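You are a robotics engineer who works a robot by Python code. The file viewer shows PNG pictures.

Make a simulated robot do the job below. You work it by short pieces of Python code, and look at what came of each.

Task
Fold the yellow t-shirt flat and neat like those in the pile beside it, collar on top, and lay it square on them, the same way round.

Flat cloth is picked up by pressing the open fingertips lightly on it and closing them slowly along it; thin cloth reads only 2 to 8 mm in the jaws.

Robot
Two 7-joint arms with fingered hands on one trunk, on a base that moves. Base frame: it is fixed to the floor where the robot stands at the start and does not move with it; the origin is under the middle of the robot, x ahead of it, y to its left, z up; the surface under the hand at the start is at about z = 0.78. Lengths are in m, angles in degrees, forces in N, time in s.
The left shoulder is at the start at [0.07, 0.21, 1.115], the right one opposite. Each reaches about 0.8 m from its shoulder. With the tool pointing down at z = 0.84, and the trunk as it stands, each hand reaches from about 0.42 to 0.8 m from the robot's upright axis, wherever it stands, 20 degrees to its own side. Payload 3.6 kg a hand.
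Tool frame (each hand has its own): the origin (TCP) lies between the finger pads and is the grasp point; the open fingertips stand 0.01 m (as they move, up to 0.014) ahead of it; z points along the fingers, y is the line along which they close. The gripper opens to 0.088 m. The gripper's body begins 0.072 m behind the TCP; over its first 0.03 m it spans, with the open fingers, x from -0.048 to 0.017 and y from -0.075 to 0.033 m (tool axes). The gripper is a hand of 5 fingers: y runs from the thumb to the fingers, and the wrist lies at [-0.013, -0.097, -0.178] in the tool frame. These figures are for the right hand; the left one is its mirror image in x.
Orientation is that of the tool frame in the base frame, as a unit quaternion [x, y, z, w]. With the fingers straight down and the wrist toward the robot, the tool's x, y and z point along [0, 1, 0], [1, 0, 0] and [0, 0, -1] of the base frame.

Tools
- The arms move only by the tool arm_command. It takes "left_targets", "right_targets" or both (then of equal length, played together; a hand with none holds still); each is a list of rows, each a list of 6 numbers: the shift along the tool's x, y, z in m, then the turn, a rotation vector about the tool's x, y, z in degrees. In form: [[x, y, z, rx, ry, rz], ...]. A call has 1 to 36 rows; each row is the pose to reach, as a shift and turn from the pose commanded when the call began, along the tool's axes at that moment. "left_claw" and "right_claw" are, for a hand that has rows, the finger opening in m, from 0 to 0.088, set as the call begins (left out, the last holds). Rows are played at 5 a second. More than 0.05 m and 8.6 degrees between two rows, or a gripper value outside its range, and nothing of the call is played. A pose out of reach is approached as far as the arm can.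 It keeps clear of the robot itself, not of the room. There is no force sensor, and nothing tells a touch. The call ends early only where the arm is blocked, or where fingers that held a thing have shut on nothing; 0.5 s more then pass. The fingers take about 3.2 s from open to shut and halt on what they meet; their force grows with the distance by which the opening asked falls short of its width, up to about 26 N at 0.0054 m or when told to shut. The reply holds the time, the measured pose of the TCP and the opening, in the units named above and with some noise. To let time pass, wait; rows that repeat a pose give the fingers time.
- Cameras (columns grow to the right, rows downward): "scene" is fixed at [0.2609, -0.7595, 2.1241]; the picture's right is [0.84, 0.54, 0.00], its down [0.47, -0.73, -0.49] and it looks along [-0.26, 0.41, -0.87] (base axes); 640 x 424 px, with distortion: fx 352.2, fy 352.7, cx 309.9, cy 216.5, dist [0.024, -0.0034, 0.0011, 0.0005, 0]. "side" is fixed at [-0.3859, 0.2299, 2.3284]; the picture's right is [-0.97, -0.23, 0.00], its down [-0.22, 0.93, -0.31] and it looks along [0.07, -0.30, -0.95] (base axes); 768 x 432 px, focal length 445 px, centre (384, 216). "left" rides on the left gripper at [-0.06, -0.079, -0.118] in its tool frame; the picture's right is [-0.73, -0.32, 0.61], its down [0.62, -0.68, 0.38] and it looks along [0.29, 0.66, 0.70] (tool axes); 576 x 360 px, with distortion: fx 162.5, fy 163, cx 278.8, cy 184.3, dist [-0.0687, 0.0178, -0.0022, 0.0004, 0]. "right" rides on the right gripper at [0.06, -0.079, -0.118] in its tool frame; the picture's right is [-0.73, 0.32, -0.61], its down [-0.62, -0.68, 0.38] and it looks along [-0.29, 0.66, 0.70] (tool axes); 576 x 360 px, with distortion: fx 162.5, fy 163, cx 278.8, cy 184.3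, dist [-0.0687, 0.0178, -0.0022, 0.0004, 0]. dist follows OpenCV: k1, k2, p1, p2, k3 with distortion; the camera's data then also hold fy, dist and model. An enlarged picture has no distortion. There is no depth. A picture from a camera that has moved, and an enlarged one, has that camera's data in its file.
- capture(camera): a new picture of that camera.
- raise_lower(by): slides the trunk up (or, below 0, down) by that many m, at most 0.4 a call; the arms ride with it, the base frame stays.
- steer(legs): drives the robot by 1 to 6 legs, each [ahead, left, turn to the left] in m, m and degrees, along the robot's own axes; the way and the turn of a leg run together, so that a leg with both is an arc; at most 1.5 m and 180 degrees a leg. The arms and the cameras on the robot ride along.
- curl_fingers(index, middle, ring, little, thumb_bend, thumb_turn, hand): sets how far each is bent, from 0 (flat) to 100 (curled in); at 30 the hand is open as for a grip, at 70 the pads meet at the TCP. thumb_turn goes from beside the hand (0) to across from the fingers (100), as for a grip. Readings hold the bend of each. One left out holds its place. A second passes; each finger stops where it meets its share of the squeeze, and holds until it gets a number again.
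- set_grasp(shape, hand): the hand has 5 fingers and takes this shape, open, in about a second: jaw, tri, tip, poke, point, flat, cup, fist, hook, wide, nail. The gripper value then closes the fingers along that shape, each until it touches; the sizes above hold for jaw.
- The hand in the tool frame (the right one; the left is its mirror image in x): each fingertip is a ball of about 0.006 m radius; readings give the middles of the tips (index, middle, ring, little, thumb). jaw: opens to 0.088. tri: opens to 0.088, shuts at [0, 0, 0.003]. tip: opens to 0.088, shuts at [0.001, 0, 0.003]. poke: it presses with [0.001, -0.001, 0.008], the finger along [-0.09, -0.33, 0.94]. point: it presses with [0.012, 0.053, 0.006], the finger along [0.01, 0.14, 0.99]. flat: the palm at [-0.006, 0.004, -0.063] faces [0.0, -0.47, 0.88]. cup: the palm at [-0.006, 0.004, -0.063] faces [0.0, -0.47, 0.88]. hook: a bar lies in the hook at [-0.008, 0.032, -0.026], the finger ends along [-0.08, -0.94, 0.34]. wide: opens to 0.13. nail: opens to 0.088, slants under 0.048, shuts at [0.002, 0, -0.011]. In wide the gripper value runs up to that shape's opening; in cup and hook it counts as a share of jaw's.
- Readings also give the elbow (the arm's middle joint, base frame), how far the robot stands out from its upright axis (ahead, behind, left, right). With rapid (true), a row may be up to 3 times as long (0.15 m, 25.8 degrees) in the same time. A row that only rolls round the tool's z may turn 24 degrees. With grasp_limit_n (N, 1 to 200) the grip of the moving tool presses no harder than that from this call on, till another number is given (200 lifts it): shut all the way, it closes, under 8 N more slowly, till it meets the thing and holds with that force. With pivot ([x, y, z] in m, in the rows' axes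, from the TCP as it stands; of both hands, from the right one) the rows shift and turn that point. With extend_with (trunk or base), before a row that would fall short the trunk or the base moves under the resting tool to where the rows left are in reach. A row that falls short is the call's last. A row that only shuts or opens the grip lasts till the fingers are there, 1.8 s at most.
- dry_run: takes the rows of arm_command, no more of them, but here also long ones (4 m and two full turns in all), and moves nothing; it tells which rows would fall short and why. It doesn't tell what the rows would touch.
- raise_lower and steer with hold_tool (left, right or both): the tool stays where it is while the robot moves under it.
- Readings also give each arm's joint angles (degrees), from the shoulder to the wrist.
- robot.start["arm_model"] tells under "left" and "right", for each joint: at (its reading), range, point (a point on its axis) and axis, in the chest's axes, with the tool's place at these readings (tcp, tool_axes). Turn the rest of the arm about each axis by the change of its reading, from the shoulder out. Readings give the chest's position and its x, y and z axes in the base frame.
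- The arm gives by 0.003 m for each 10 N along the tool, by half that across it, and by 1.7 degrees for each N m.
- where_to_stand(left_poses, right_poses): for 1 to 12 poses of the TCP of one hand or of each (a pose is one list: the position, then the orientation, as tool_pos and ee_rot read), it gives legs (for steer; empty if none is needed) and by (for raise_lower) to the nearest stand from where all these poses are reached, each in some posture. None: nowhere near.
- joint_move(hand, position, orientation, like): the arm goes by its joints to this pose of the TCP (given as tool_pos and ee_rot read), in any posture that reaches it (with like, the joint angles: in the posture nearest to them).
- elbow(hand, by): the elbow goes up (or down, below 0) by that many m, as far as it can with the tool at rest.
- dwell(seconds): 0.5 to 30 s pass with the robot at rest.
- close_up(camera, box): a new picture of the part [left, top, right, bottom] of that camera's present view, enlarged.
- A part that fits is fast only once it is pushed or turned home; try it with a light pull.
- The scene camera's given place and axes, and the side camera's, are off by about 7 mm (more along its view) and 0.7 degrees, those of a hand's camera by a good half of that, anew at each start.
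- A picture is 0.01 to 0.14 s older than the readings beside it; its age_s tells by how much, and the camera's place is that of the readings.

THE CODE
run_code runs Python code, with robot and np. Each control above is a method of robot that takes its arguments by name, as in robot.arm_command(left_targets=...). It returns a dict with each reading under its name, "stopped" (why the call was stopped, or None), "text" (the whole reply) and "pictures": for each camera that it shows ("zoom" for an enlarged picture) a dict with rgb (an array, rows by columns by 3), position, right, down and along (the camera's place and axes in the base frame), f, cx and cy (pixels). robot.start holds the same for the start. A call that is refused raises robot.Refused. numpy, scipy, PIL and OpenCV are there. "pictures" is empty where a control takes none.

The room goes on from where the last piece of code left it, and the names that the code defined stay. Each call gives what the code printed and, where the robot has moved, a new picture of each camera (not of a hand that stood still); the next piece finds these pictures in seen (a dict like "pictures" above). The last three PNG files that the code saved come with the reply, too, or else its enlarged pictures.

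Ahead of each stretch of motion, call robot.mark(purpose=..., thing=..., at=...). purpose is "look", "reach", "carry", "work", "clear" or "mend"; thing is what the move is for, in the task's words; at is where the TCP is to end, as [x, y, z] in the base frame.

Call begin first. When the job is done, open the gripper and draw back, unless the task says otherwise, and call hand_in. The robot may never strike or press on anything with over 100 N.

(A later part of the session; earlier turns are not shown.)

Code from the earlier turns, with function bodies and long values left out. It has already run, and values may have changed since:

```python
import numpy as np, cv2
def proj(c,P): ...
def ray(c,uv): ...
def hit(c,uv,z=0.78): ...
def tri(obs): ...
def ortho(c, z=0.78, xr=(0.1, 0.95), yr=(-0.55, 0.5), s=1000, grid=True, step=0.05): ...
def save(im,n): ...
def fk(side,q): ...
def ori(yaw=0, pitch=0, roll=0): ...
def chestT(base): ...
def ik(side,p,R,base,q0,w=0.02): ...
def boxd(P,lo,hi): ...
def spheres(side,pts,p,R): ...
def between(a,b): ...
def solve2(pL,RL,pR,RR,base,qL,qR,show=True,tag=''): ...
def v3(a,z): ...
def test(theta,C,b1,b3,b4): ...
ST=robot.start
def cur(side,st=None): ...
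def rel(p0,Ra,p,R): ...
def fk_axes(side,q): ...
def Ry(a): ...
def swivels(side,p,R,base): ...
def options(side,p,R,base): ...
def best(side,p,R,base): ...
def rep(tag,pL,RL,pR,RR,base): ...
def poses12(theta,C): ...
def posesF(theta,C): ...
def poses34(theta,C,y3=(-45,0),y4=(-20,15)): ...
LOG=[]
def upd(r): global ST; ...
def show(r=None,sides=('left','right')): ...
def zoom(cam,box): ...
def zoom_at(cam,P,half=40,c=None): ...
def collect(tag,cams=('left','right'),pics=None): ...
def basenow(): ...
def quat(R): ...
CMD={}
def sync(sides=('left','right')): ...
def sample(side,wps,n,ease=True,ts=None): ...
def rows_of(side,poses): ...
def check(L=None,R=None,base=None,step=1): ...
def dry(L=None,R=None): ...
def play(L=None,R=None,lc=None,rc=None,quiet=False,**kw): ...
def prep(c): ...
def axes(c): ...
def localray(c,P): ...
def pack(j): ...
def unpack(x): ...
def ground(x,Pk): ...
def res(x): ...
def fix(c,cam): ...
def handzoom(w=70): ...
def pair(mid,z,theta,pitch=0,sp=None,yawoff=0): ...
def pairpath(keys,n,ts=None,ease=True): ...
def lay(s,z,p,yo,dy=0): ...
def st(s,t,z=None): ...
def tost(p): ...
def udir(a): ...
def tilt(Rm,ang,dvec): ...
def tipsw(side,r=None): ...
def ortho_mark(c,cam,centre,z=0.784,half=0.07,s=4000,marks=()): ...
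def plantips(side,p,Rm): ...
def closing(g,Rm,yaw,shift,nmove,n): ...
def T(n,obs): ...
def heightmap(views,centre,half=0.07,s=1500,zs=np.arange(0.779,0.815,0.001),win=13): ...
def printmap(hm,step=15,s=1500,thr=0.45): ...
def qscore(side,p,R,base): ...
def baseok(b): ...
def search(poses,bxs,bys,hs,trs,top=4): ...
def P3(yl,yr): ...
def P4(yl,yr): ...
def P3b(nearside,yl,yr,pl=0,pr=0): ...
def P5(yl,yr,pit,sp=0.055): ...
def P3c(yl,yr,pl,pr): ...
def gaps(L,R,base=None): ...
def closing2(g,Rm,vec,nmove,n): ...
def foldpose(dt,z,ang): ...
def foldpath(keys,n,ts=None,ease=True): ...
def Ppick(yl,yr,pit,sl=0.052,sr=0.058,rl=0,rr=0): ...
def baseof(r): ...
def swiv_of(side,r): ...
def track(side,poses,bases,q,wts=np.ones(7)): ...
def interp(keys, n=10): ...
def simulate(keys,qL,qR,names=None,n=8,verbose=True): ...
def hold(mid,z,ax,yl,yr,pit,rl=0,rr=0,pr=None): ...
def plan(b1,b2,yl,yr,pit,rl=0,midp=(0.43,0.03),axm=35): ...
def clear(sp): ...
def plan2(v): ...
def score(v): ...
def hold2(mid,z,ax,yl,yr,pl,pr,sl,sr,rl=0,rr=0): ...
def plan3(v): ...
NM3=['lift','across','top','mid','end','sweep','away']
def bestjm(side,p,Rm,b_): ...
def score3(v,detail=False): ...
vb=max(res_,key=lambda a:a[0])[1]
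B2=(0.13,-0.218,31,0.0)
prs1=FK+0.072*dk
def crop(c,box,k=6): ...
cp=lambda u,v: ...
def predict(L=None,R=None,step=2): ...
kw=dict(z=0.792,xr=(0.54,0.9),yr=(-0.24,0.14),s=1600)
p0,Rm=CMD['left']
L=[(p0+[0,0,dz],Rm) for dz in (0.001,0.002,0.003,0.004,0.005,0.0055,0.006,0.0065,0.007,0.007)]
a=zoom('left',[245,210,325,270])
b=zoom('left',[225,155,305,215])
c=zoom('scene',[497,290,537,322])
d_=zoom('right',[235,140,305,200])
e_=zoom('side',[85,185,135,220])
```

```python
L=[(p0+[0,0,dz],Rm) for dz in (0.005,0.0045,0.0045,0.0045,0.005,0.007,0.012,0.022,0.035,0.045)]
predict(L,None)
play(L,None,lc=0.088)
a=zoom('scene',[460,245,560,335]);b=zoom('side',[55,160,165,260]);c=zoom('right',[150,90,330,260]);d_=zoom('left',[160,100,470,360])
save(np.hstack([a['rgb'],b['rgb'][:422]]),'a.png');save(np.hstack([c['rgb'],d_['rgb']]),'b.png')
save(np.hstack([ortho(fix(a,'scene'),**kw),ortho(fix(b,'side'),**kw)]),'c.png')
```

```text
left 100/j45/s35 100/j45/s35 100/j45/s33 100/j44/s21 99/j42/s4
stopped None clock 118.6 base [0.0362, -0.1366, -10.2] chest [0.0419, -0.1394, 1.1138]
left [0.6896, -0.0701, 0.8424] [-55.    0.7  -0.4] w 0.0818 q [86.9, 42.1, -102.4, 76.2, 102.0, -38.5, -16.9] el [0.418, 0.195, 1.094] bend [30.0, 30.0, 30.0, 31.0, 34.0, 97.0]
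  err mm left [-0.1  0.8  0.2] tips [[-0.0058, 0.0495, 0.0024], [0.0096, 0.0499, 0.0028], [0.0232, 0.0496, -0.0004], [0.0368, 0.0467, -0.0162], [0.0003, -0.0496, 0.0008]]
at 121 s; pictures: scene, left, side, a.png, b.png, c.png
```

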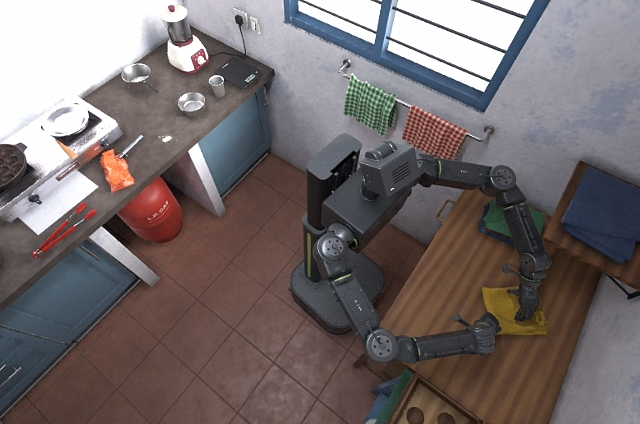

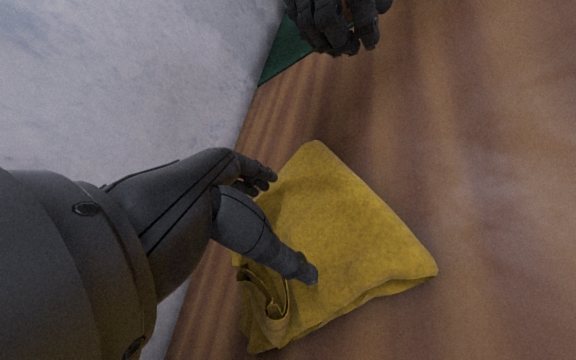

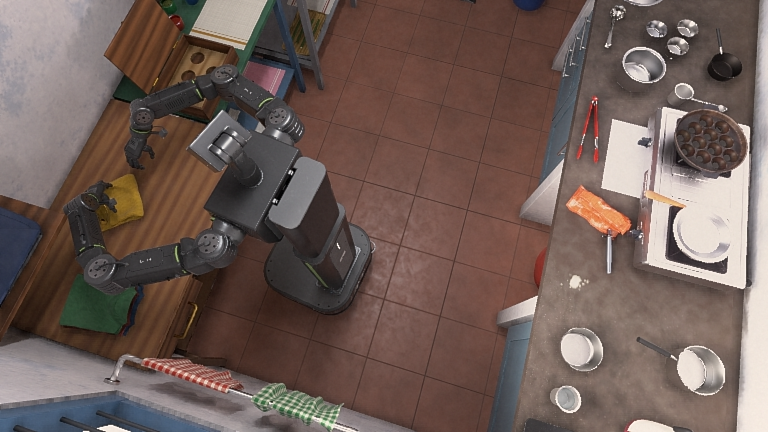

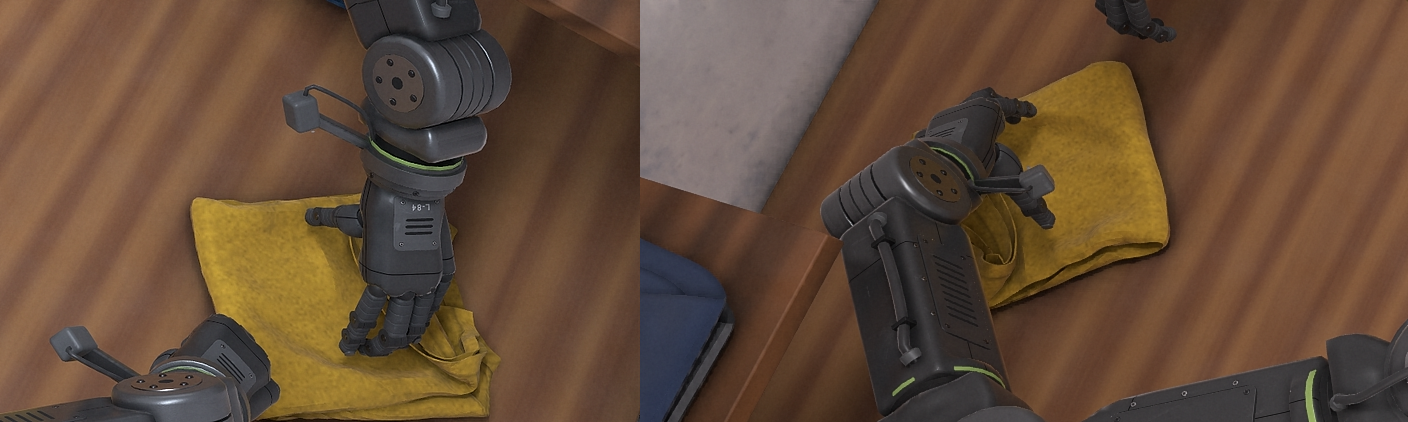

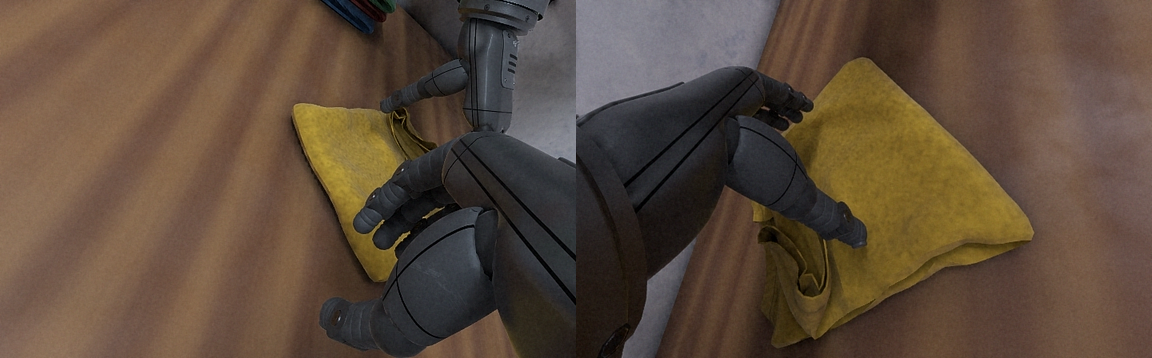

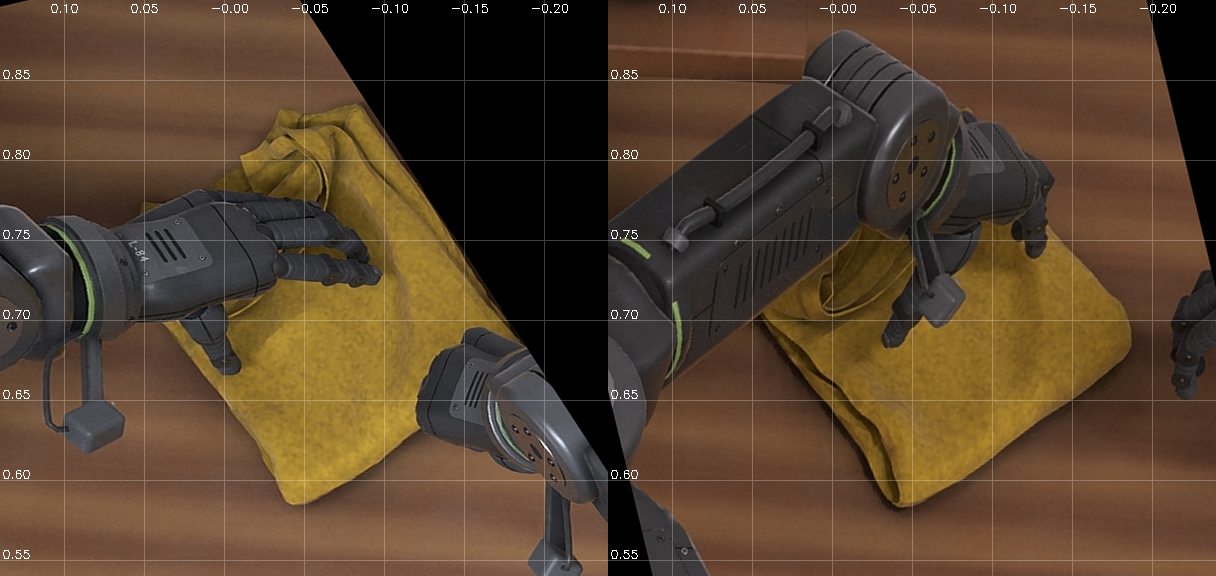

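```python
import inspect
show()
sc=robot.capture(camera='scene')['pictures']['scene']; sd=robot.capture(camera='side')['pictures']['side']
save(sc['rgb'],'scene.png'); save(sd['rgb'],'side.png')
u=proj(fix(sc,'scene'),np.array([0.64,0.08,0.8]));print(u)
z=zoom('scene',[u[0]-90,u[1]-60,u[0]+90,u[1]+60]); save(z['rgb'],'z.png')
```

```text
stopped None clock 118.6 base [0.0362, -0.1366, -10.2] chest [0.0419, -0.1394, 1.1138]
left [0.6896, -0.0701, 0.8424] [-55.    0.7  -0.4] w 0.0818 q [86.9, 42.1, -102.4, 76.2, 102.0, -38.5, -16.9] el [0.418, 0.195, 1.094] bend [30.0, 30.0, 30.0, 31.0, 34.0, 97.0]
right [0.5997, -0.2204, 0.8764] [69.1  5.4  0.2] w 0.0362 q [74.2, 23.7, -77.5, 77.5, 96.7, -55.5, -33.8] el [0.332, -0.504, 1.041] bend [54.0, 54.0, 54.0, 54.0, 52.0, 100.0]
[507.8328 268.9971]
at 124 s; pictures: scene.png, side.png, z.png
```

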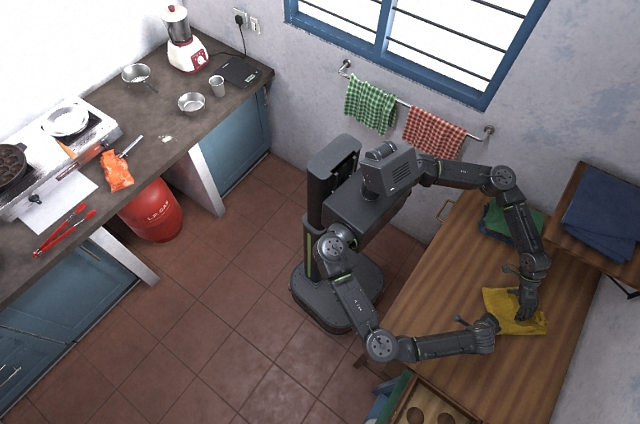

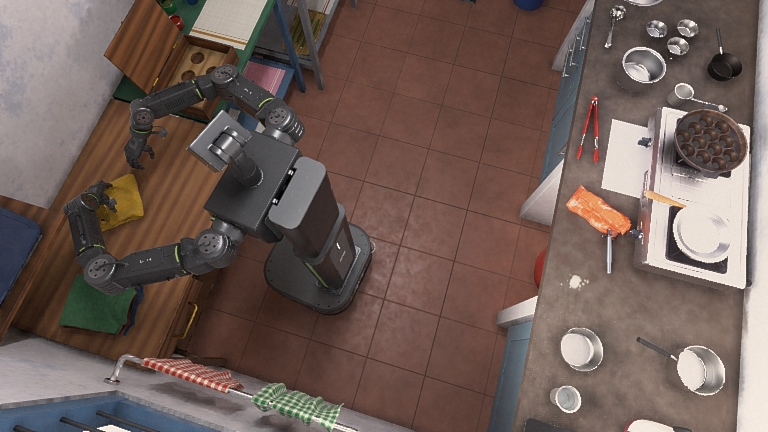

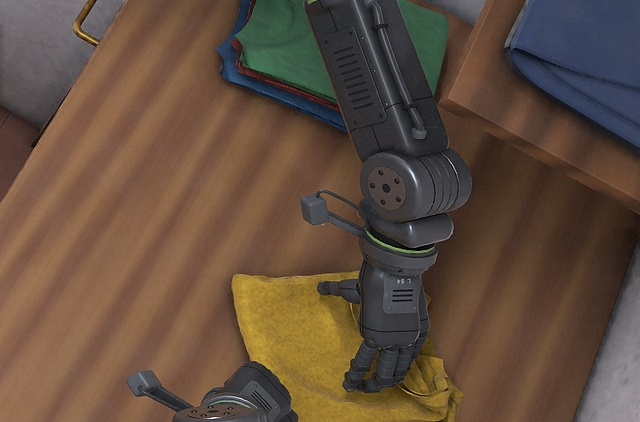

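```python
n=12
L=sample('left',[(np.array([0.645,-0.075,0.848]),ori(-25,6)),(np.array([0.602,-0.068,0.855]),ori(12,12))],n)
R=sample('right',[(np.array([0.635,-0.195,0.862]),ori(69,14))],n)
predict(L,R,1); dry(L,R)
rows=np.array(rows_of('left',L)); print(np.round(np.linalg.norm(np.diff(rows[:,3:],axis=0),axis=1),1))
print(basenow())
```

```text
left 102/j42/s7 103/j40/s12 103/j40/s21 101/j41/s35 99/j39/s51 97/j32/s68 96/j24/s87 95/j17/s101 94/j9/s112 94/j2/s121 100/j0/s121 108/j0/s120
right 76/j26/l131 76/j26/l130 75/j27/l128 75/j27/l126 74/j28/l124 74/j28/l121 73/j28/l119 72/j29/l117 72/j29/l116 71/j29/l114 70/j29/l113 70/j30/l112
gap [112, 106, 101, 95, 91, 87, 85, 84, 85, 87, 87, 83]
DRY: every row is in reach
[4.5 5.4 6.1 6.6 6.9 7.3 7.1 6.6 5.8 4.9 3.6]
(0.0389, -0.1394, np.float64(-10.043492818354974), -0.0012000000000000899)
at 127 s; pictures: scene, side
```

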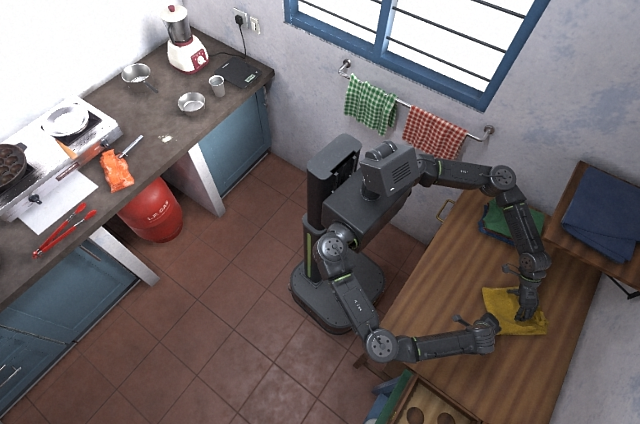

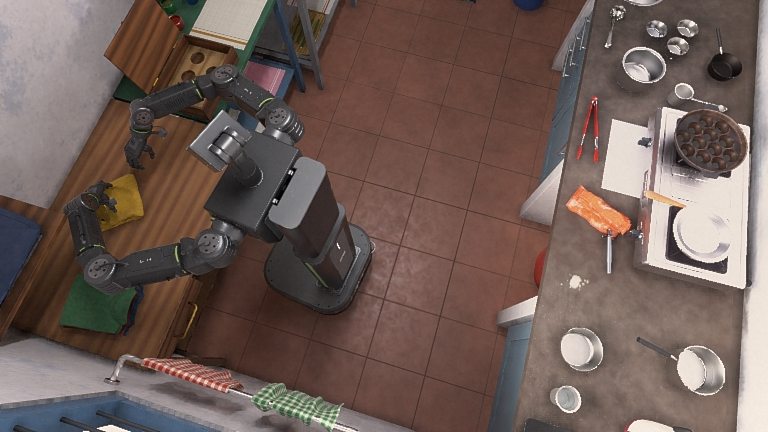

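```python
Lp=(np.array([0.605,-0.062,0.853]),ori(0,11)); Rp=(np.array([0.64,-0.19,0.86]),ori(69,14))
n=10
L=sample('left',[(np.array([0.648,-0.075,0.847]),ori(-30,5)),Lp],n)
R=sample('right',[Rp],n)
oo=predict(L,R,1)
rows=np.array(rows_of('left',L)); print(np.round(np.linalg.norm(np.diff(rows[:,3:],axis=0),axis=1),1))
b0=basenow()
Fk=np.array([0.632,-0.114]);ax=34;dk=udir(ax)
keys=[(Lp,Rp,b0),(Lp,Rp,B2),(*hold2(Fk+0.012*dk,0.82,ax,-7,37,14,14,0.05,0.062),B2),(*hold2(Fk+0.012*dk,0.797,ax,-7,37,14,14,0.05,0.062),B2)]
K,q=plan3(vb)
keys+= [(k[0],k[1],B2) for k in K[1:]]
w=simulate(keys,oo['left'][-1]['q'],oo['right'][-1]['q'],['steer','over','down']+NM3)
print(w[0])
# leg
h=np.radians(b0[2]);d=np.array(B2[:2])-np.array(b0[:2]);print('leg',d@[np.cos(h),np.sin(h)],d@[-np.sin(h),np.cos(h)],B2[2]-b0[2])
print(ST['text'][-900:])
```

```text
left 102/j42/s8 103/j40/s13 102/j40/s24 100/j42/s40 98/j37/s57 96/j30/s76 95/j22/s95 94/j16/r99 94/j10/r101 93/j6/r103
right 76/j26/l131 75/j27/l129 75/j27/l126 74/j28/l124 73/j28/l121 72/j28/l119 71/j29/l117 70/j29/l115 70/j29/l114 69/j29/l114
gap [110, 103, 96, 89, 84, 82, 83, 86, 89, 93]
[4.8 5.8 6.5 6.9 7.1 6.8 6.1 5.  3.7]
steer    | ps90 q[ 80  14 -99 105  31 -63  77] jm7 rail 101 | ps95 q[ 53  82 -72 126  63 -27  14] jm18 lid 91 | gap 93
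over     | ps102 q[  85   -1 -112   96   31  -81  110] jm0 rail 132 | ps93 q[ 54  72 -76 112  69 -25   4] jm20 lid 71 | gap 37
down     | ps102 q[  83   -2 -114   93   29  -79  111] jm0 shelf 159 | ps93 q[ 50  70 -74 110  67 -23   3] jm32 lid 71 | gap 37
lift     | ps114 q[ 106    0 -108  103   51  -81  109] jm0 shelf 95 | ps85 q[ 65  76 -65 121  80 -43   6] jm23 lid 72 | gap 35
across   | ps104 q[ 123   55 -111  134   53  -62   79] jm1 shelf 46 | ps80 q[ 87  33 -73 130  45 -81  68] jm0 lid 37 | gap 36
top      | ps93 q[ 123   72 -114  107   87  -39   14] jm12 rail 71 | ps108 q[109  -8 -95  86  51 -81  85] jm0 shelf 67 | gap 25
mid      | ps97 q[  93   59 -101   93   44  -15   47] jm32 rail 28 | ps111 q[ 100   -1 -109   83   25  -67   97] jm2 shelf 27 | gap 26
end      | ps108 q[  87   32 -110   55  100  -17   -3] jm25 rail 27 | ps108 q[  87   -7 -111   50   44  -45   73] jm16 shelf 30 | gap 22
sweep    | ps100 q[  82   24 -100   41  108  -22  -18] jm38 wall 53 | ps107 q[  84  -10 -111   39   48  -39   65] jm13 shelf 26 | gap 22
away     | ps86 q[ 67  52 -78  84  39 -13  37] jm36 rail 26 | ps107 q[  89   -2 -112   76   14  -63  101] jm16 shelf 30 | gap 23
0.015024363350543154
leg 0.10341145318342831 -0.06150805923203575 41.04349281835498
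7, -0.0162], [0.0003, -0.0496, 0.0008]]
left_joint angles: [86.9, 42.1, -102.4, 76.2, 102.0, -38.5, -16.9]
left_elbow: [0.418, 0.195, 1.094]
right_tool_pos: [0.5997, -0.2204, 0.8764]
right_ee_rot: [0.181, 0.982, 0.047, 0.007]
right_gripper_width: 0.0362
right_shape: jaw
right_bend: [54.0, 54.0, 54.0, 54.0, 52.0, 100.0]
right_fingertips: [[0.0057, 0.0239, 0.0027], [-0.009, 0.0239, 0.0028], [-0.0225, 0.0232, -0.0003], [-0.0349, 0.0259, -0.0098], [0.0001, -0.0238, 0.0019]]
right_joint angles: [74.2, 23.7, -77.5, 77.5, 96.7, -55.5, -33.8]
right_elbow: [0.332, -0.504, 1.041]
left joints allow a turn about the tool's z of: [50.0, -10.0]
trunk travel left (down, up): [-0.651, 0.289]
robot x, y, heading: [0.0362, -0.1366, -10.2]
stands out: [0.7, 0.27, 0.47, 0.38]
chest position: [0.0419, -0.1394, 1.1138]
chest axes: [[0.9847, -0.1744, -0.0036], [0.1744, 0.9847, -0.0005], [0.0036, -0.0001, 1.0]]
at 127 s; pictures: none, as the robot has not moved
```

```python
print(type(LOG),len(LOG))
prev=None
for i,r in enumerate(LOG):
    b=r.get('robot x, y, heading') if isinstance(r,dict) else None
    if b!=prev and b is not None and (prev is None or np.abs(np.array(b)-np.array(prev)).max()>0.01 and (np.abs(np.array(b)-np.array(prev))[:2].max()>0.01 or abs(b[2]-prev[2])>1)):
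        print(i,b,r.get('clock'),r['text'][:300].replace('\n',' | '))
    if b is not None: prev=b
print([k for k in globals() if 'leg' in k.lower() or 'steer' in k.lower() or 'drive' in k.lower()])
```

```text
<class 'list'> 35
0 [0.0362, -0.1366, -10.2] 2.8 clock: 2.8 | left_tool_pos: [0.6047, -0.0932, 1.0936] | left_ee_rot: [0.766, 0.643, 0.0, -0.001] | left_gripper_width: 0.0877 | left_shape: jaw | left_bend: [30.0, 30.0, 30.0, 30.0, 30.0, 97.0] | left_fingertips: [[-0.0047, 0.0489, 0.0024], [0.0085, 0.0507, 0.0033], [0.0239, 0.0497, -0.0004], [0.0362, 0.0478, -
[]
at 127 s; pictures: none, as the robot has not moved
```

```python
robot.mark(purpose='reach',thing='fold end of the yellow t-shirt',at=[0.614,-0.066,0.80])
r=play(L,R,lc=0.04)
```

```text
stopped None clock 130.3 base [0.0362, -0.1366, -10.2] chest [0.0416, -0.1393, 1.1153]
left [0.6043, -0.061, 0.8535] [ 0.2 11.1 -0.1] w 0.0397 q [85.2, 48.4, -104.5, 117.6, 28.3, -74.0, 95.4] el [0.4, 0.224, 1.089] bend [52.0, 52.0, 52.0, 52.0, 52.0, 100.0]
right [0.6399, -0.1907, 0.8604] [69.1 13.8 -0. ] w 0.0362 q [69.9, 15.7, -73.1, 62.9, 102.5, -51.1, -47.4] el [0.343, -0.464, 1.019] bend [54.0, 54.0, 54.0, 54.0, 52.0, 100.0]
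  err mm left [-0.7  1.   0.5] tips [[-0.006, 0.0273, 0.0039], [0.0088, 0.0258, 0.0031], [0.0232, 0.0264, 0.001], [0.0353, 0.0273, -0.0107], [0.0, -0.0273, 0.0028]]
  err mm right [-0.1 -0.7  0.4] tips [[0.0057, 0.0239, 0.0027], [-0.009, 0.0239, 0.0028], [-0.0225, 0.0232, -0.0003], [-0.0349, 0.0259, -0.0098], [0.0001, -0.0238, 0.0019]]
at 130 s; pictures: scene, right, left, side
```

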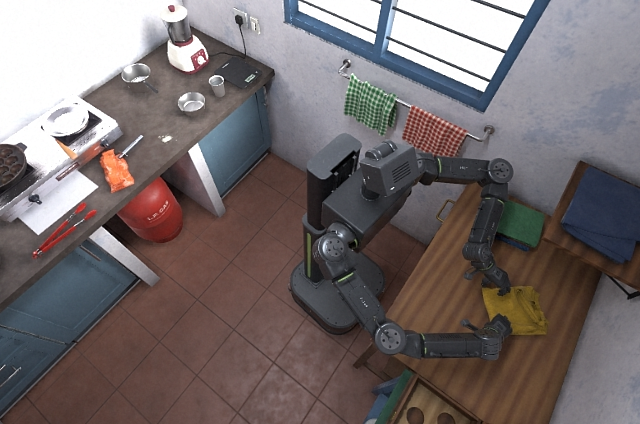

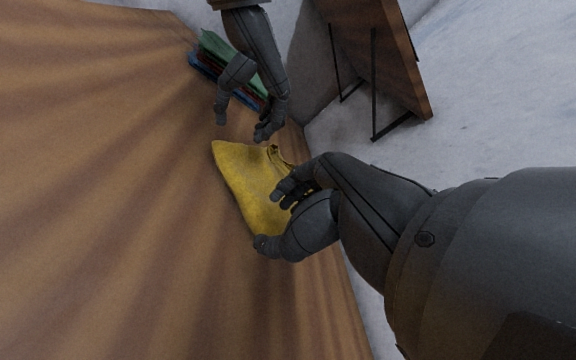

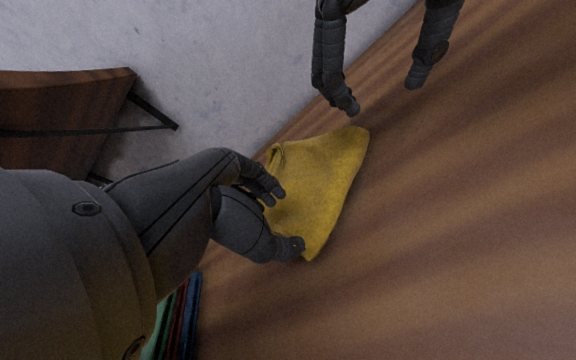

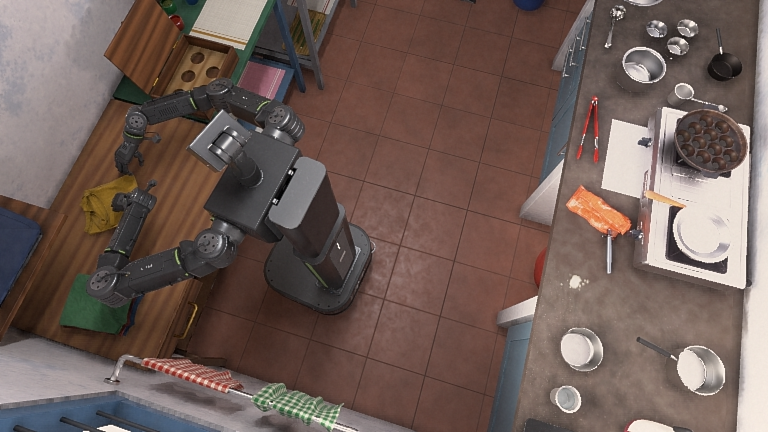

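```python
sc=seen['scene']; 
u=proj(fix(sc,'scene'),np.array([0.72,-0.06,0.79]))
z1=zoom('scene',[u[0]-53,u[1]-35,u[0]+53,u[1]+35]); save(z1['rgb'],'z1.png')
u=proj(fix(seen['side'],'side'),np.array([0.72,-0.06,0.79]))
z2=zoom('side',[u[0]-64,u[1]-36,u[0]+64,u[1]+36]); save(z2['rgb'],'z2.png')
a,b=handzoom(70)
```

```text
at 130 s; pictures: z1.png, z2.png, hands.png
```

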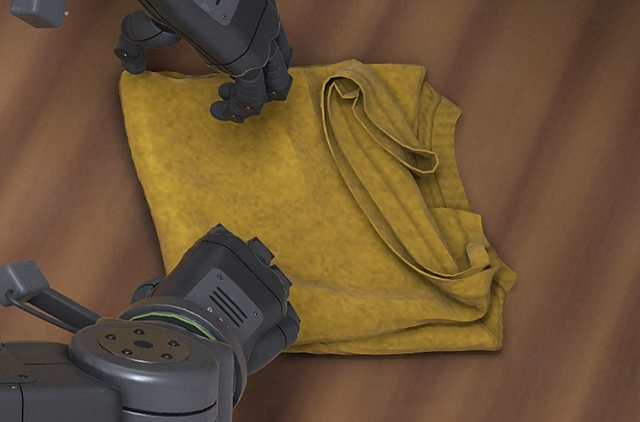

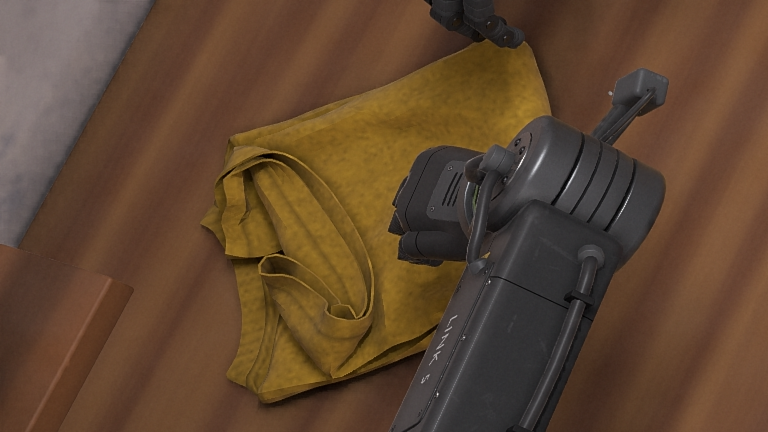

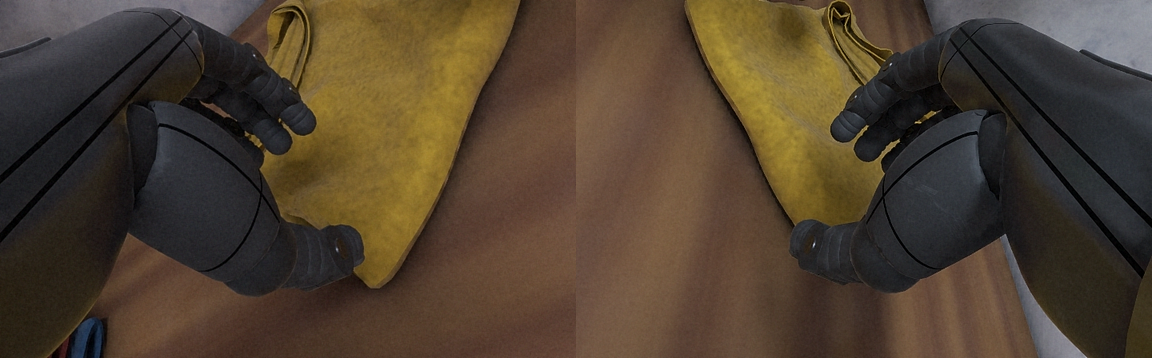

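```python
b0=basenow();th=np.radians(B2[2]-b0[2]);h=np.radians(b0[2])+th/2
d=np.array(B2[:2])-np.array(b0[:2]);k=np.sin(th/2)/(th/2)
leg=[float(d@[np.cos(h),np.sin(h)]/k),float(d@[-np.sin(h),np.cos(h)]/k),float(np.degrees(th))];print(leg)
robot.mark(purpose='reach',thing='fold end of the yellow t-shirt',at=[0.614,-0.066,0.80])
r=upd(robot.steer(legs=[leg],hold_tool='both'));show();print(r['text'][:200]);print(basenow())
```

```text
[0.07719820804878752, -0.09605358589171974, 41.03785108355649]
stopped None clock 136.5 base [0.1309, -0.2188, 31.2] chest [0.133, -0.2183, 1.1131]
left [0.6042, -0.0608, 0.8536] [ 0.3 10.6  0.1] w 0.0397 q [84.5, 13.1, -103.0, 105.6, 32.4, -62.2, 80.9] el [0.319, 0.19, 1.078] bend [52.0, 52.0, 52.0, 52.0, 52.0, 100.0]
right [0.6404, -0.1895, 0.8611] [68.9 13.8  0.4] w 0.0362 q [55.0, 82.8, -74.0, 126.5, 63.9, -27.2, 14.5] el [0.504, -0.589, 1.082] bend [54.0, 54.0, 54.0, 54.0, 52.0, 100.0]
clock: 136.5
left_tool_pos: [0.6042, -0.0608, 0.8536]
left_ee_rot: [0.702, 0.706, 0.066, 0.064]
left_gripper_width: 0.0397
left_shape: jaw
left_bend: [52.0, 52.0, 52.0, 52.0, 52.0, 100.0]
left_fingert
(0.13, -0.2183, np.float64(31.15143690296647), -0.0019000000000000128)
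at 136 s; pictures: scene, side
```

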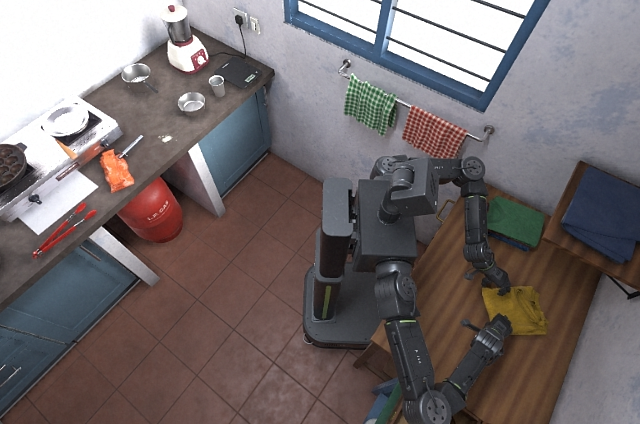

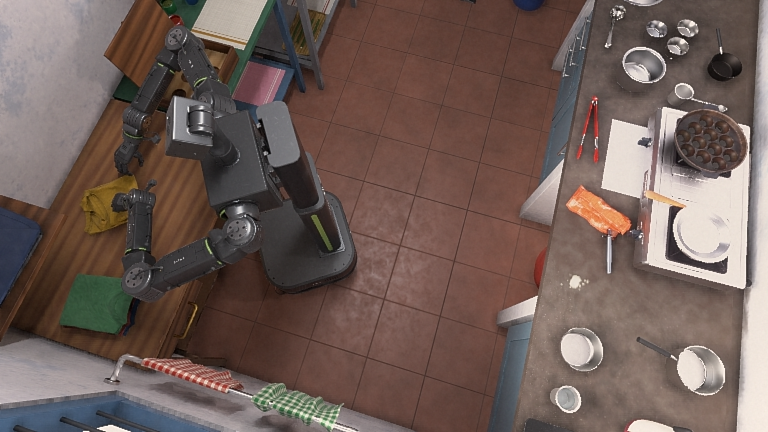

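```python
sync()
u=proj(fix(seen['scene'],'scene'),np.array([0.578,0.28,0.83])); boxS=[u[0]-53,u[1]-35,u[0]+53,u[1]+35]
pileS0=zoom('scene',boxS)
u=proj(fix(seen['side'],'side'),np.array([0.578,0.28,0.83])); boxD=[u[0]-64,u[1]-36,u[0]+64,u[1]+36]
pileD0=zoom('side',boxD)
im=np.hstack([ortho(fix(pileS0,'scene'),0.834,(0.42,0.74),(0.13,0.43),2000,True,0.05),ortho(fix(pileD0,'side'),0.834,(0.42,0.74),(0.13,0.43),2000,True,0.05)]);save(im,'pile0.png')
a,b=handzoom(90)
ims=[ortho(fix(c,n_),0.792,(0.54,0.76),(-0.24,0.02),2400,True,0.02) for c,n_ in ((a,'left'),(b,'right'))]
save(np.hstack(ims),'o.png')
```

```text
at 136 s; pictures: pile0.png, hands.png, o.png
```

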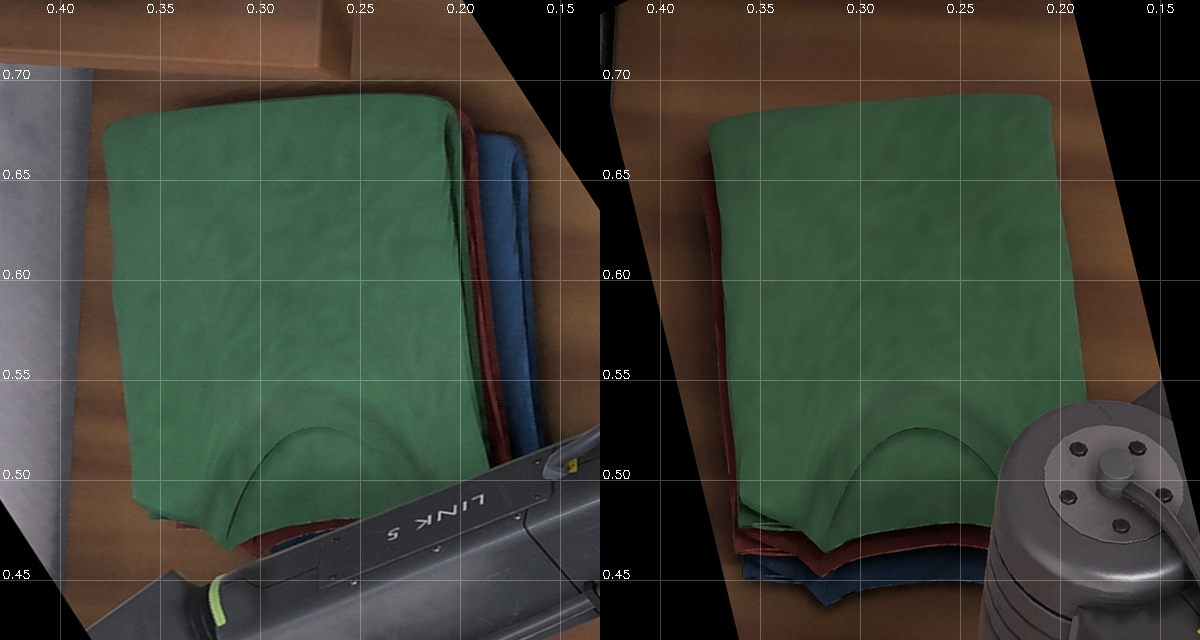

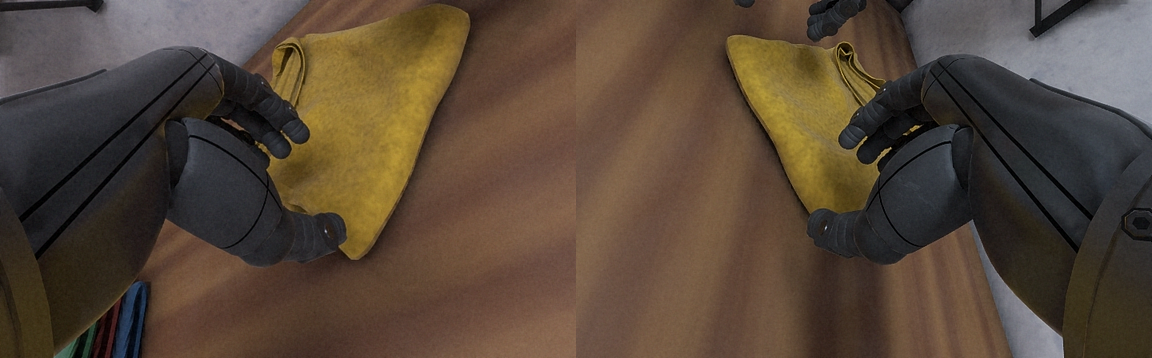

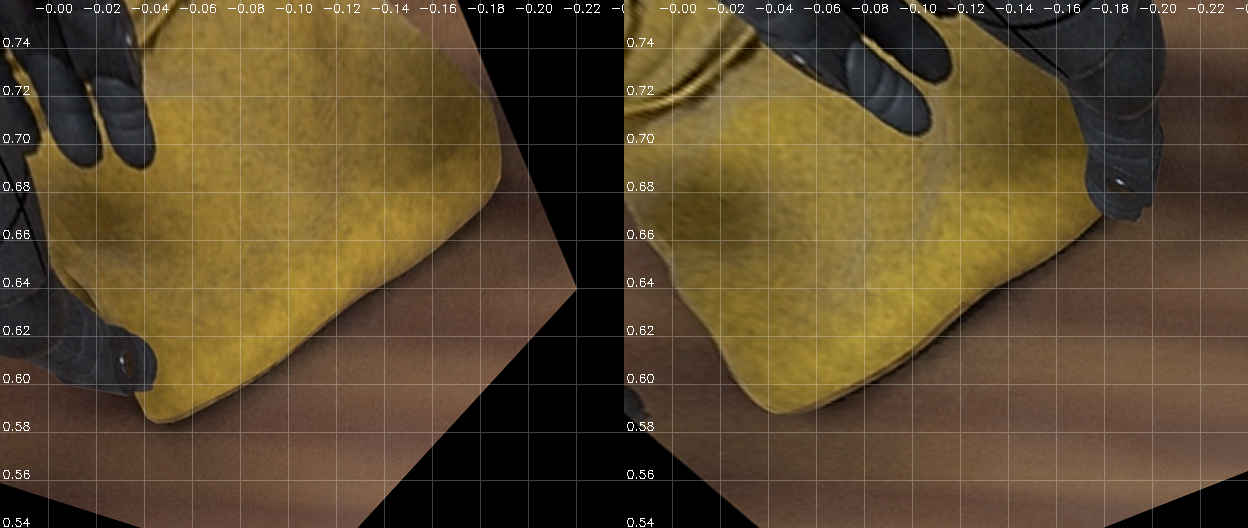

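```python
Fk=np.array([0.630,-0.119]);ax=35.0;dk=udir(ax)
def picks(z,off=0.012,yl=-9,yr=35,pl=14,pr=14,sl=0.054,sr=0.058): return hold2(Fk+off*dk,z,ax,yl,yr,pl,pr,sl,sr)
PLk,PRk=picks(0.797)
tl=plantips('left',*PLk);tr=plantips('right',*PRk);print(PLk[0],PRk[0]);print(np.round(tl,4));print(np.round(tr,4))
ims=[]
for c,n_ in ((a,'left'),(b,'right'),(z1,'scene')):
    xr=(0.54,0.76);yr=(-0.24,0.02);s=1800
    im=ortho(fix(c,n_),0.792,xr,yr,s,True,0.02)
    for m in list(tl)+list(tr): cv2.circle(im,(int((yr[1]-m[1])*s),int((xr[1]-m[0])*s)),int(0.006*s),(255,0,255),1)
    ims.append(im)
save(np.hstack(ims),'o.png')
L=sample('left',[picks(0.825,0.008)[0],PLk],8);R=sample('right',[picks(0.825,0.008)[1],PRk],8)
oo=predict(L,R,1);dry(L,R);print(oo['left'][-1]['q'],oo['right'][-1]['q'])
hm=heightmap([fix(a,'left'),fix(b,'right')],(0.65,-0.11),0.08);printmap(hm)
```

```text
[ 0.6089 -0.0679  0.797 ] [ 0.6731 -0.1596  0.797 ]
[[ 0.6361 -0.0612  0.7998]
 [ 0.6282 -0.0487  0.8002]
 [ 0.6219 -0.0357  0.8024]
 [ 0.5857 -0.0792  0.7877]]
[[ 0.6759 -0.1353  0.8002]
 [ 0.6897 -0.1403  0.8001]
 [ 0.7019 -0.1462  0.8029]
 [ 0.6653 -0.1809  0.7894]]
left 94/j16/r133 93/j12/r141 92/j7/r150 92/j2/r161 97/j0/s163 104/j0/s162 104/j1/s165 104/j2/s168
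right 95/j20/l87 94/j22/l84 94/j24/l80 93/j27/l76 93/j29/l75 94/j30/l74 94/j32/l74 94/j32/l74
gap [88, 82, 68, 56, 45, 37, 37, 37]
DRY: every row is in reach
[  84.2214   -2.2617 -115.426    95.1197   29.3578  -78.8064  112.4431] [ 51.7196  70.8267 -76.8186 111.5537  62.706  -22.5418   8.5905]
        -30   -40   -50   -60   -70   -80   -90  -100  -110  -120  -130  -140  -150  -160  -170  -180
  730     .     .    25     .     .     .     .     .     .     .    25    28     .     .     .     .
  720     .     .    26     .     .     .     .     .     .     .     .     .     .     .     .     .
  710     .     .     .     .     .     .     .     .     .     .     .     .     .     .     .     .
  700     .     .     .     .     .     .     .     .     .     .     .     .     .     .    27     .
  690     .     .     .     .     .     .     .     .     .     .     .     7     .     .    29     .
  680     0     .     .     .     .     .     .     .     .     .     .     8     .     .    16     .
  670    -1     .     .     .     .     .     .     .     .    24     .     .     .     9    10     .
  660    14     .     5     .     .     .     .     .     .     1     .    19    12    11     .     .
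  650    19     .     .     .     .     .     .     .     .     .    13    15    14     .     .     .
  640    18     .     .     .    -1     .     .     .    10    13    15    20     .     .     .     .
  630     .     .     .     .     .     .     .     9    17    20     .     .     .     .     .     .
  620     .     .     .     .     .     .    13    17     .     .     .     .     .     .     .     .
  610     .     .    30    32    12    16    19     .     .     .     .     .     .     .     .     .
  600     .     .     .    32    18    19    25     .     .     .     .     .     .     .     .     .
  590     .     .     .     .    24    34     .     .     .     .     .     .     .     .     .     .
  580     .     .     .     .     .     .     .     .     .     .     .     .     .     .     .     .
at 136 s; pictures: scene, side, o.png
```

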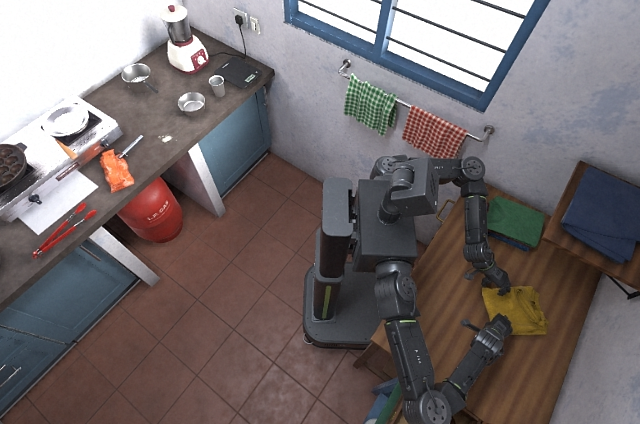

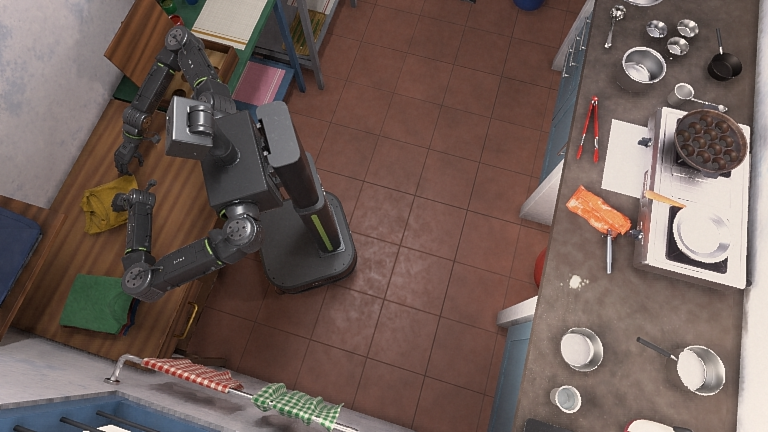

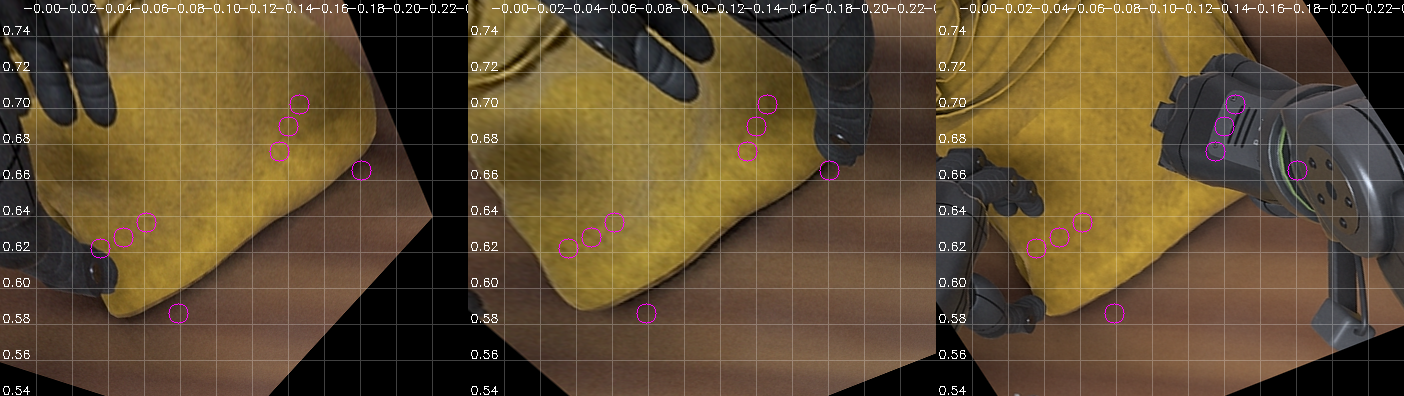

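```python
def picks(z,back=0.0):
    l=hold2(Fk+(0.0135-back)*dk,z,ax,-9,33,14,14,0.056,0.056)[0]
    r_=hold2(Fk+(0.0105-back)*dk,z,ax,-9,33,14,14,0.056,0.056)[1]
    return l,r_
PLk,PRk=picks(0.7965)
L=sample('left',[picks(0.822,0.005)[0],PLk],8);R=sample('right',[picks(0.822,0.005)[1],PRk],8)
oo=predict(L,R,1)
for s_,P in (('left',L),('right',R)):
    rows=np.array([[0]*6]+rows_of(s_,P)); print(np.round(np.linalg.norm(np.diff(rows[:,3:],axis=0),axis=1),1))
robot.mark(purpose='reach',thing='fold end of the yellow t-shirt',at=[float(x) for x in PLk[0]])
r=play(L,R,lc=0.04,rc=0.043)
a,b=handzoom(60)
```

```text
left 94/j16/r133 93/j12/r140 92/j7/r149 92/j3/r159 95/j0/s165 104/j0/s163 104/j1/s165 104/j2/s168
right 95/j20/l88 94/j21/l86 94/j23/l83 93/j25/l80 93/j27/l78 93/j29/l78 94/j30/l77 94/j31/l77
gap [88, 82, 67, 54, 42, 33, 33, 33]
[2.7 3.9 4.6 5.  5.  4.6 0.  0. ]
[0.1 0.2 0.2 0.2 0.2 0.1 0.  0. ]
stopped None clock 139.3 base [0.1309, -0.2188, 31.1] chest [0.1328, -0.2187, 1.1137]
left [0.6085, -0.0648, 0.7968] [25.9 14.  -0. ] w 0.0402 q [83.5, -1.3, -114.6, 95.9, 28.3, -79.4, 111.8] el [0.357, 0.126, 1.067] bend [52.0, 52.0, 52.0, 52.0, 52.0, 100.0]
right [0.6701, -0.1577, 0.7968] [68.3 14.  -0.3] w 0.0427 q [50.3, 71.0, -75.6, 113.6, 54.7, -23.8, 17.0] el [0.531, -0.55, 1.039] bend [50.0, 51.0, 50.0, 50.0, 50.0, 100.0]
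  err mm left [-0.4  0.6  0.3] tips [[-0.006, 0.0273, 0.0039], [0.0088, 0.0258, 0.0031], [0.0232, 0.0264, 0.001], [0.0353, 0.0273, -0.0107], [-0.0015, -0.0273, 0.0033]]
  err mm right [-0.6  1.1  0.3] tips [[0.0047, 0.028, 0.003], [-0.0092, 0.0269, 0.0025], [-0.0232, 0.0282, 0.0004], [-0.0362, 0.0301, -0.0097], [-0.0007, -0.0287, 0.0018]]
at 139 s; pictures: scene, right, left, side, hands.png
```

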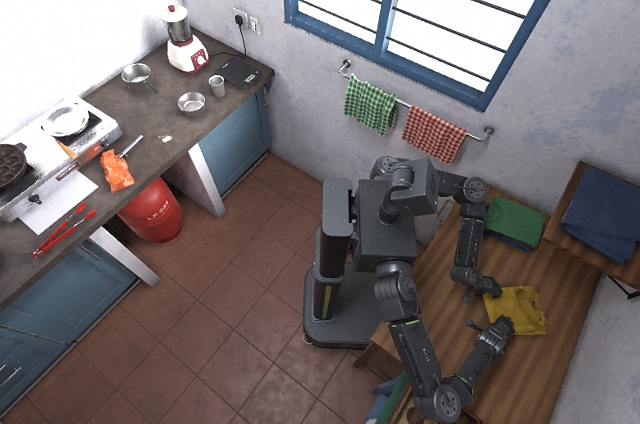

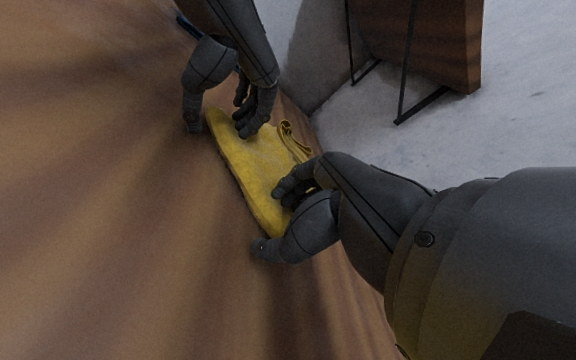

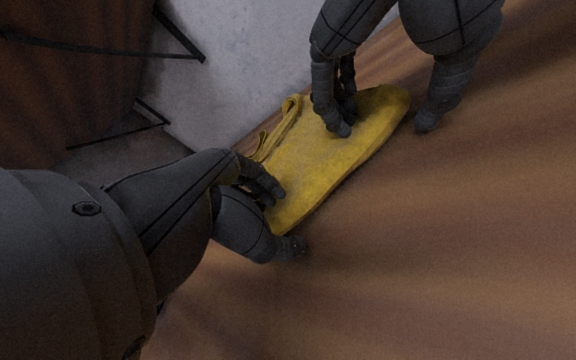

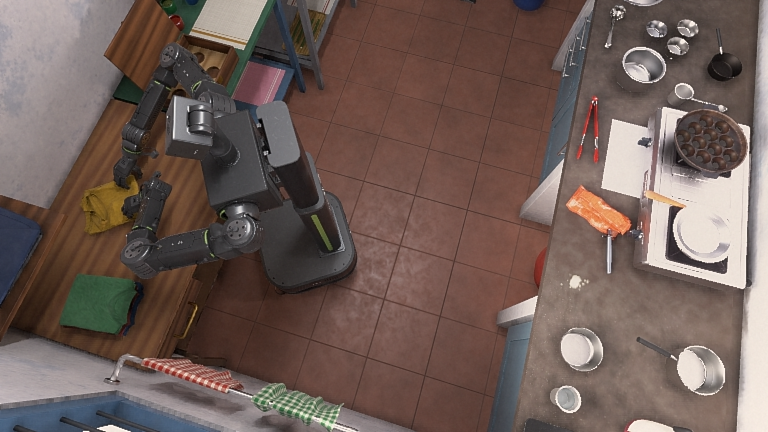

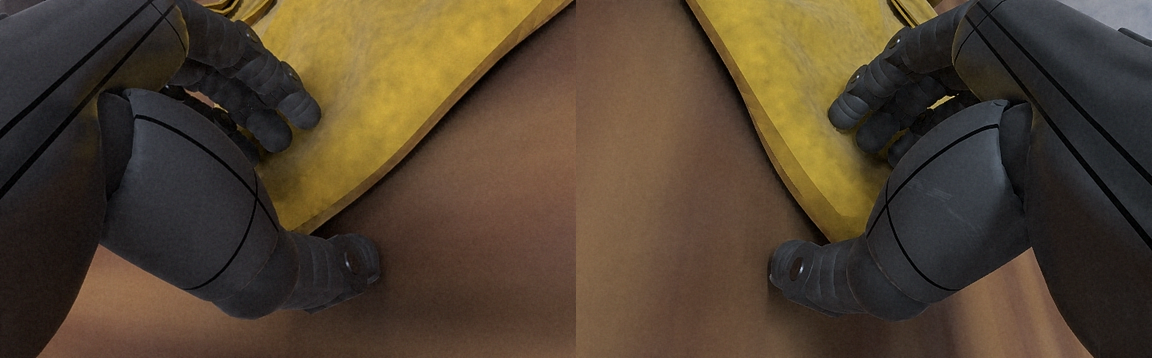

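```python
a=zoom('left',[340,70,450,150]);b=zoom('right',[165,70,293,150]);save(np.hstack([cv2.resize(a['rgb'],(576,400)),cv2.resize(b['rgb'],(576,400))]),'cross.png')
```

```text
at 139 s; pictures: cross.png
```

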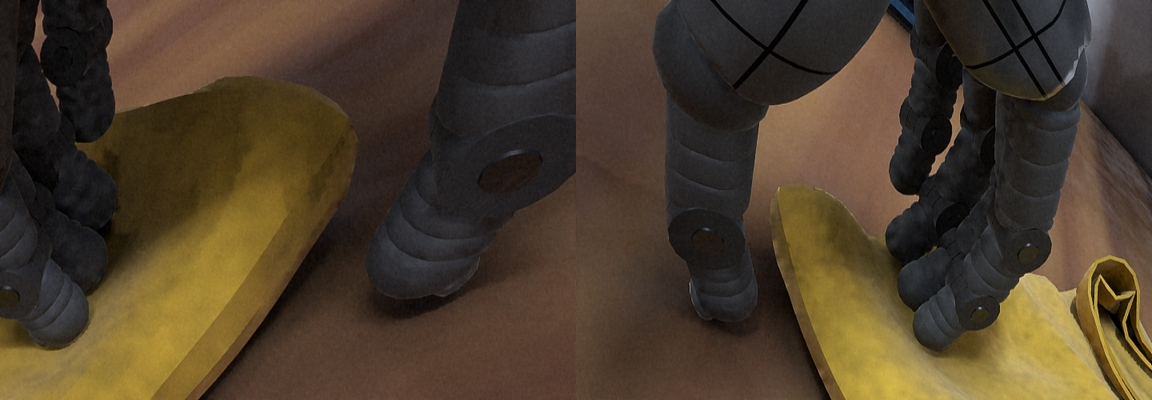

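```python
robot.mark(purpose='reach',thing='fold end of the yellow t-shirt',at=[float(x) for x in PLk[0]+v3(0.007*dk,0)])
L=closing2(PLk[0],PLk[1],0.007*dk,6,9);R=closing2(PRk[0],PRk[1],0.007*dk,6,9)
r=play(L,R,lc=0.0,rc=0.0)
a=zoom('left',[330,60,450,150]);b=zoom('right',[165,60,293,150]);save(np.hstack([cv2.resize(a['rgb'],(576,400)),cv2.resize(b['rgb'],(576,400))]),'cross.png')
a,b=handzoom(60)
```

```text
stopped None clock 141.7 base [0.1309, -0.2188, 31.1] chest [0.1325, -0.2184, 1.1138]
left [0.6149, -0.0603, 0.7975] [25.9 14.1 -0.1] w 0.0 q [83.5, -1.2, -114.4, 94.6, 28.2, -78.3, 110.9] el [0.357, 0.126, 1.067] bend [68.0, 70.0, 71.0, 72.0, 67.0, 100.0]
right [0.6755, -0.1528, 0.798] [68.4 14.  -0.3] w 0.0 q [51.2, 70.0, -75.8, 112.3, 56.4, -23.9, 15.4] el [0.534, -0.545, 1.037] bend [68.0, 71.0, 72.0, 72.0, 70.0, 100.0]
  err mm left [0.2 1.1 1. ] tips [[-0.0052, 0.0028, 0.0037], [0.0092, 0.0041, 0.0042], [0.023, 0.0, 0.0007], [0.0348, -0.0002, -0.01], [0.0003, -0.0138, 0.0032]]
  err mm right [-1.   2.   1.5] tips [[0.0053, 0.0042, 0.0038], [-0.0113, 0.002, 0.0035], [-0.0236, 0.0001, -0.0004], [-0.0356, 0.0006, -0.0107], [0.0023, -0.0117, 0.004]]
at 143 s; pictures: scene, right, left, side, cross.png, hands.png
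```

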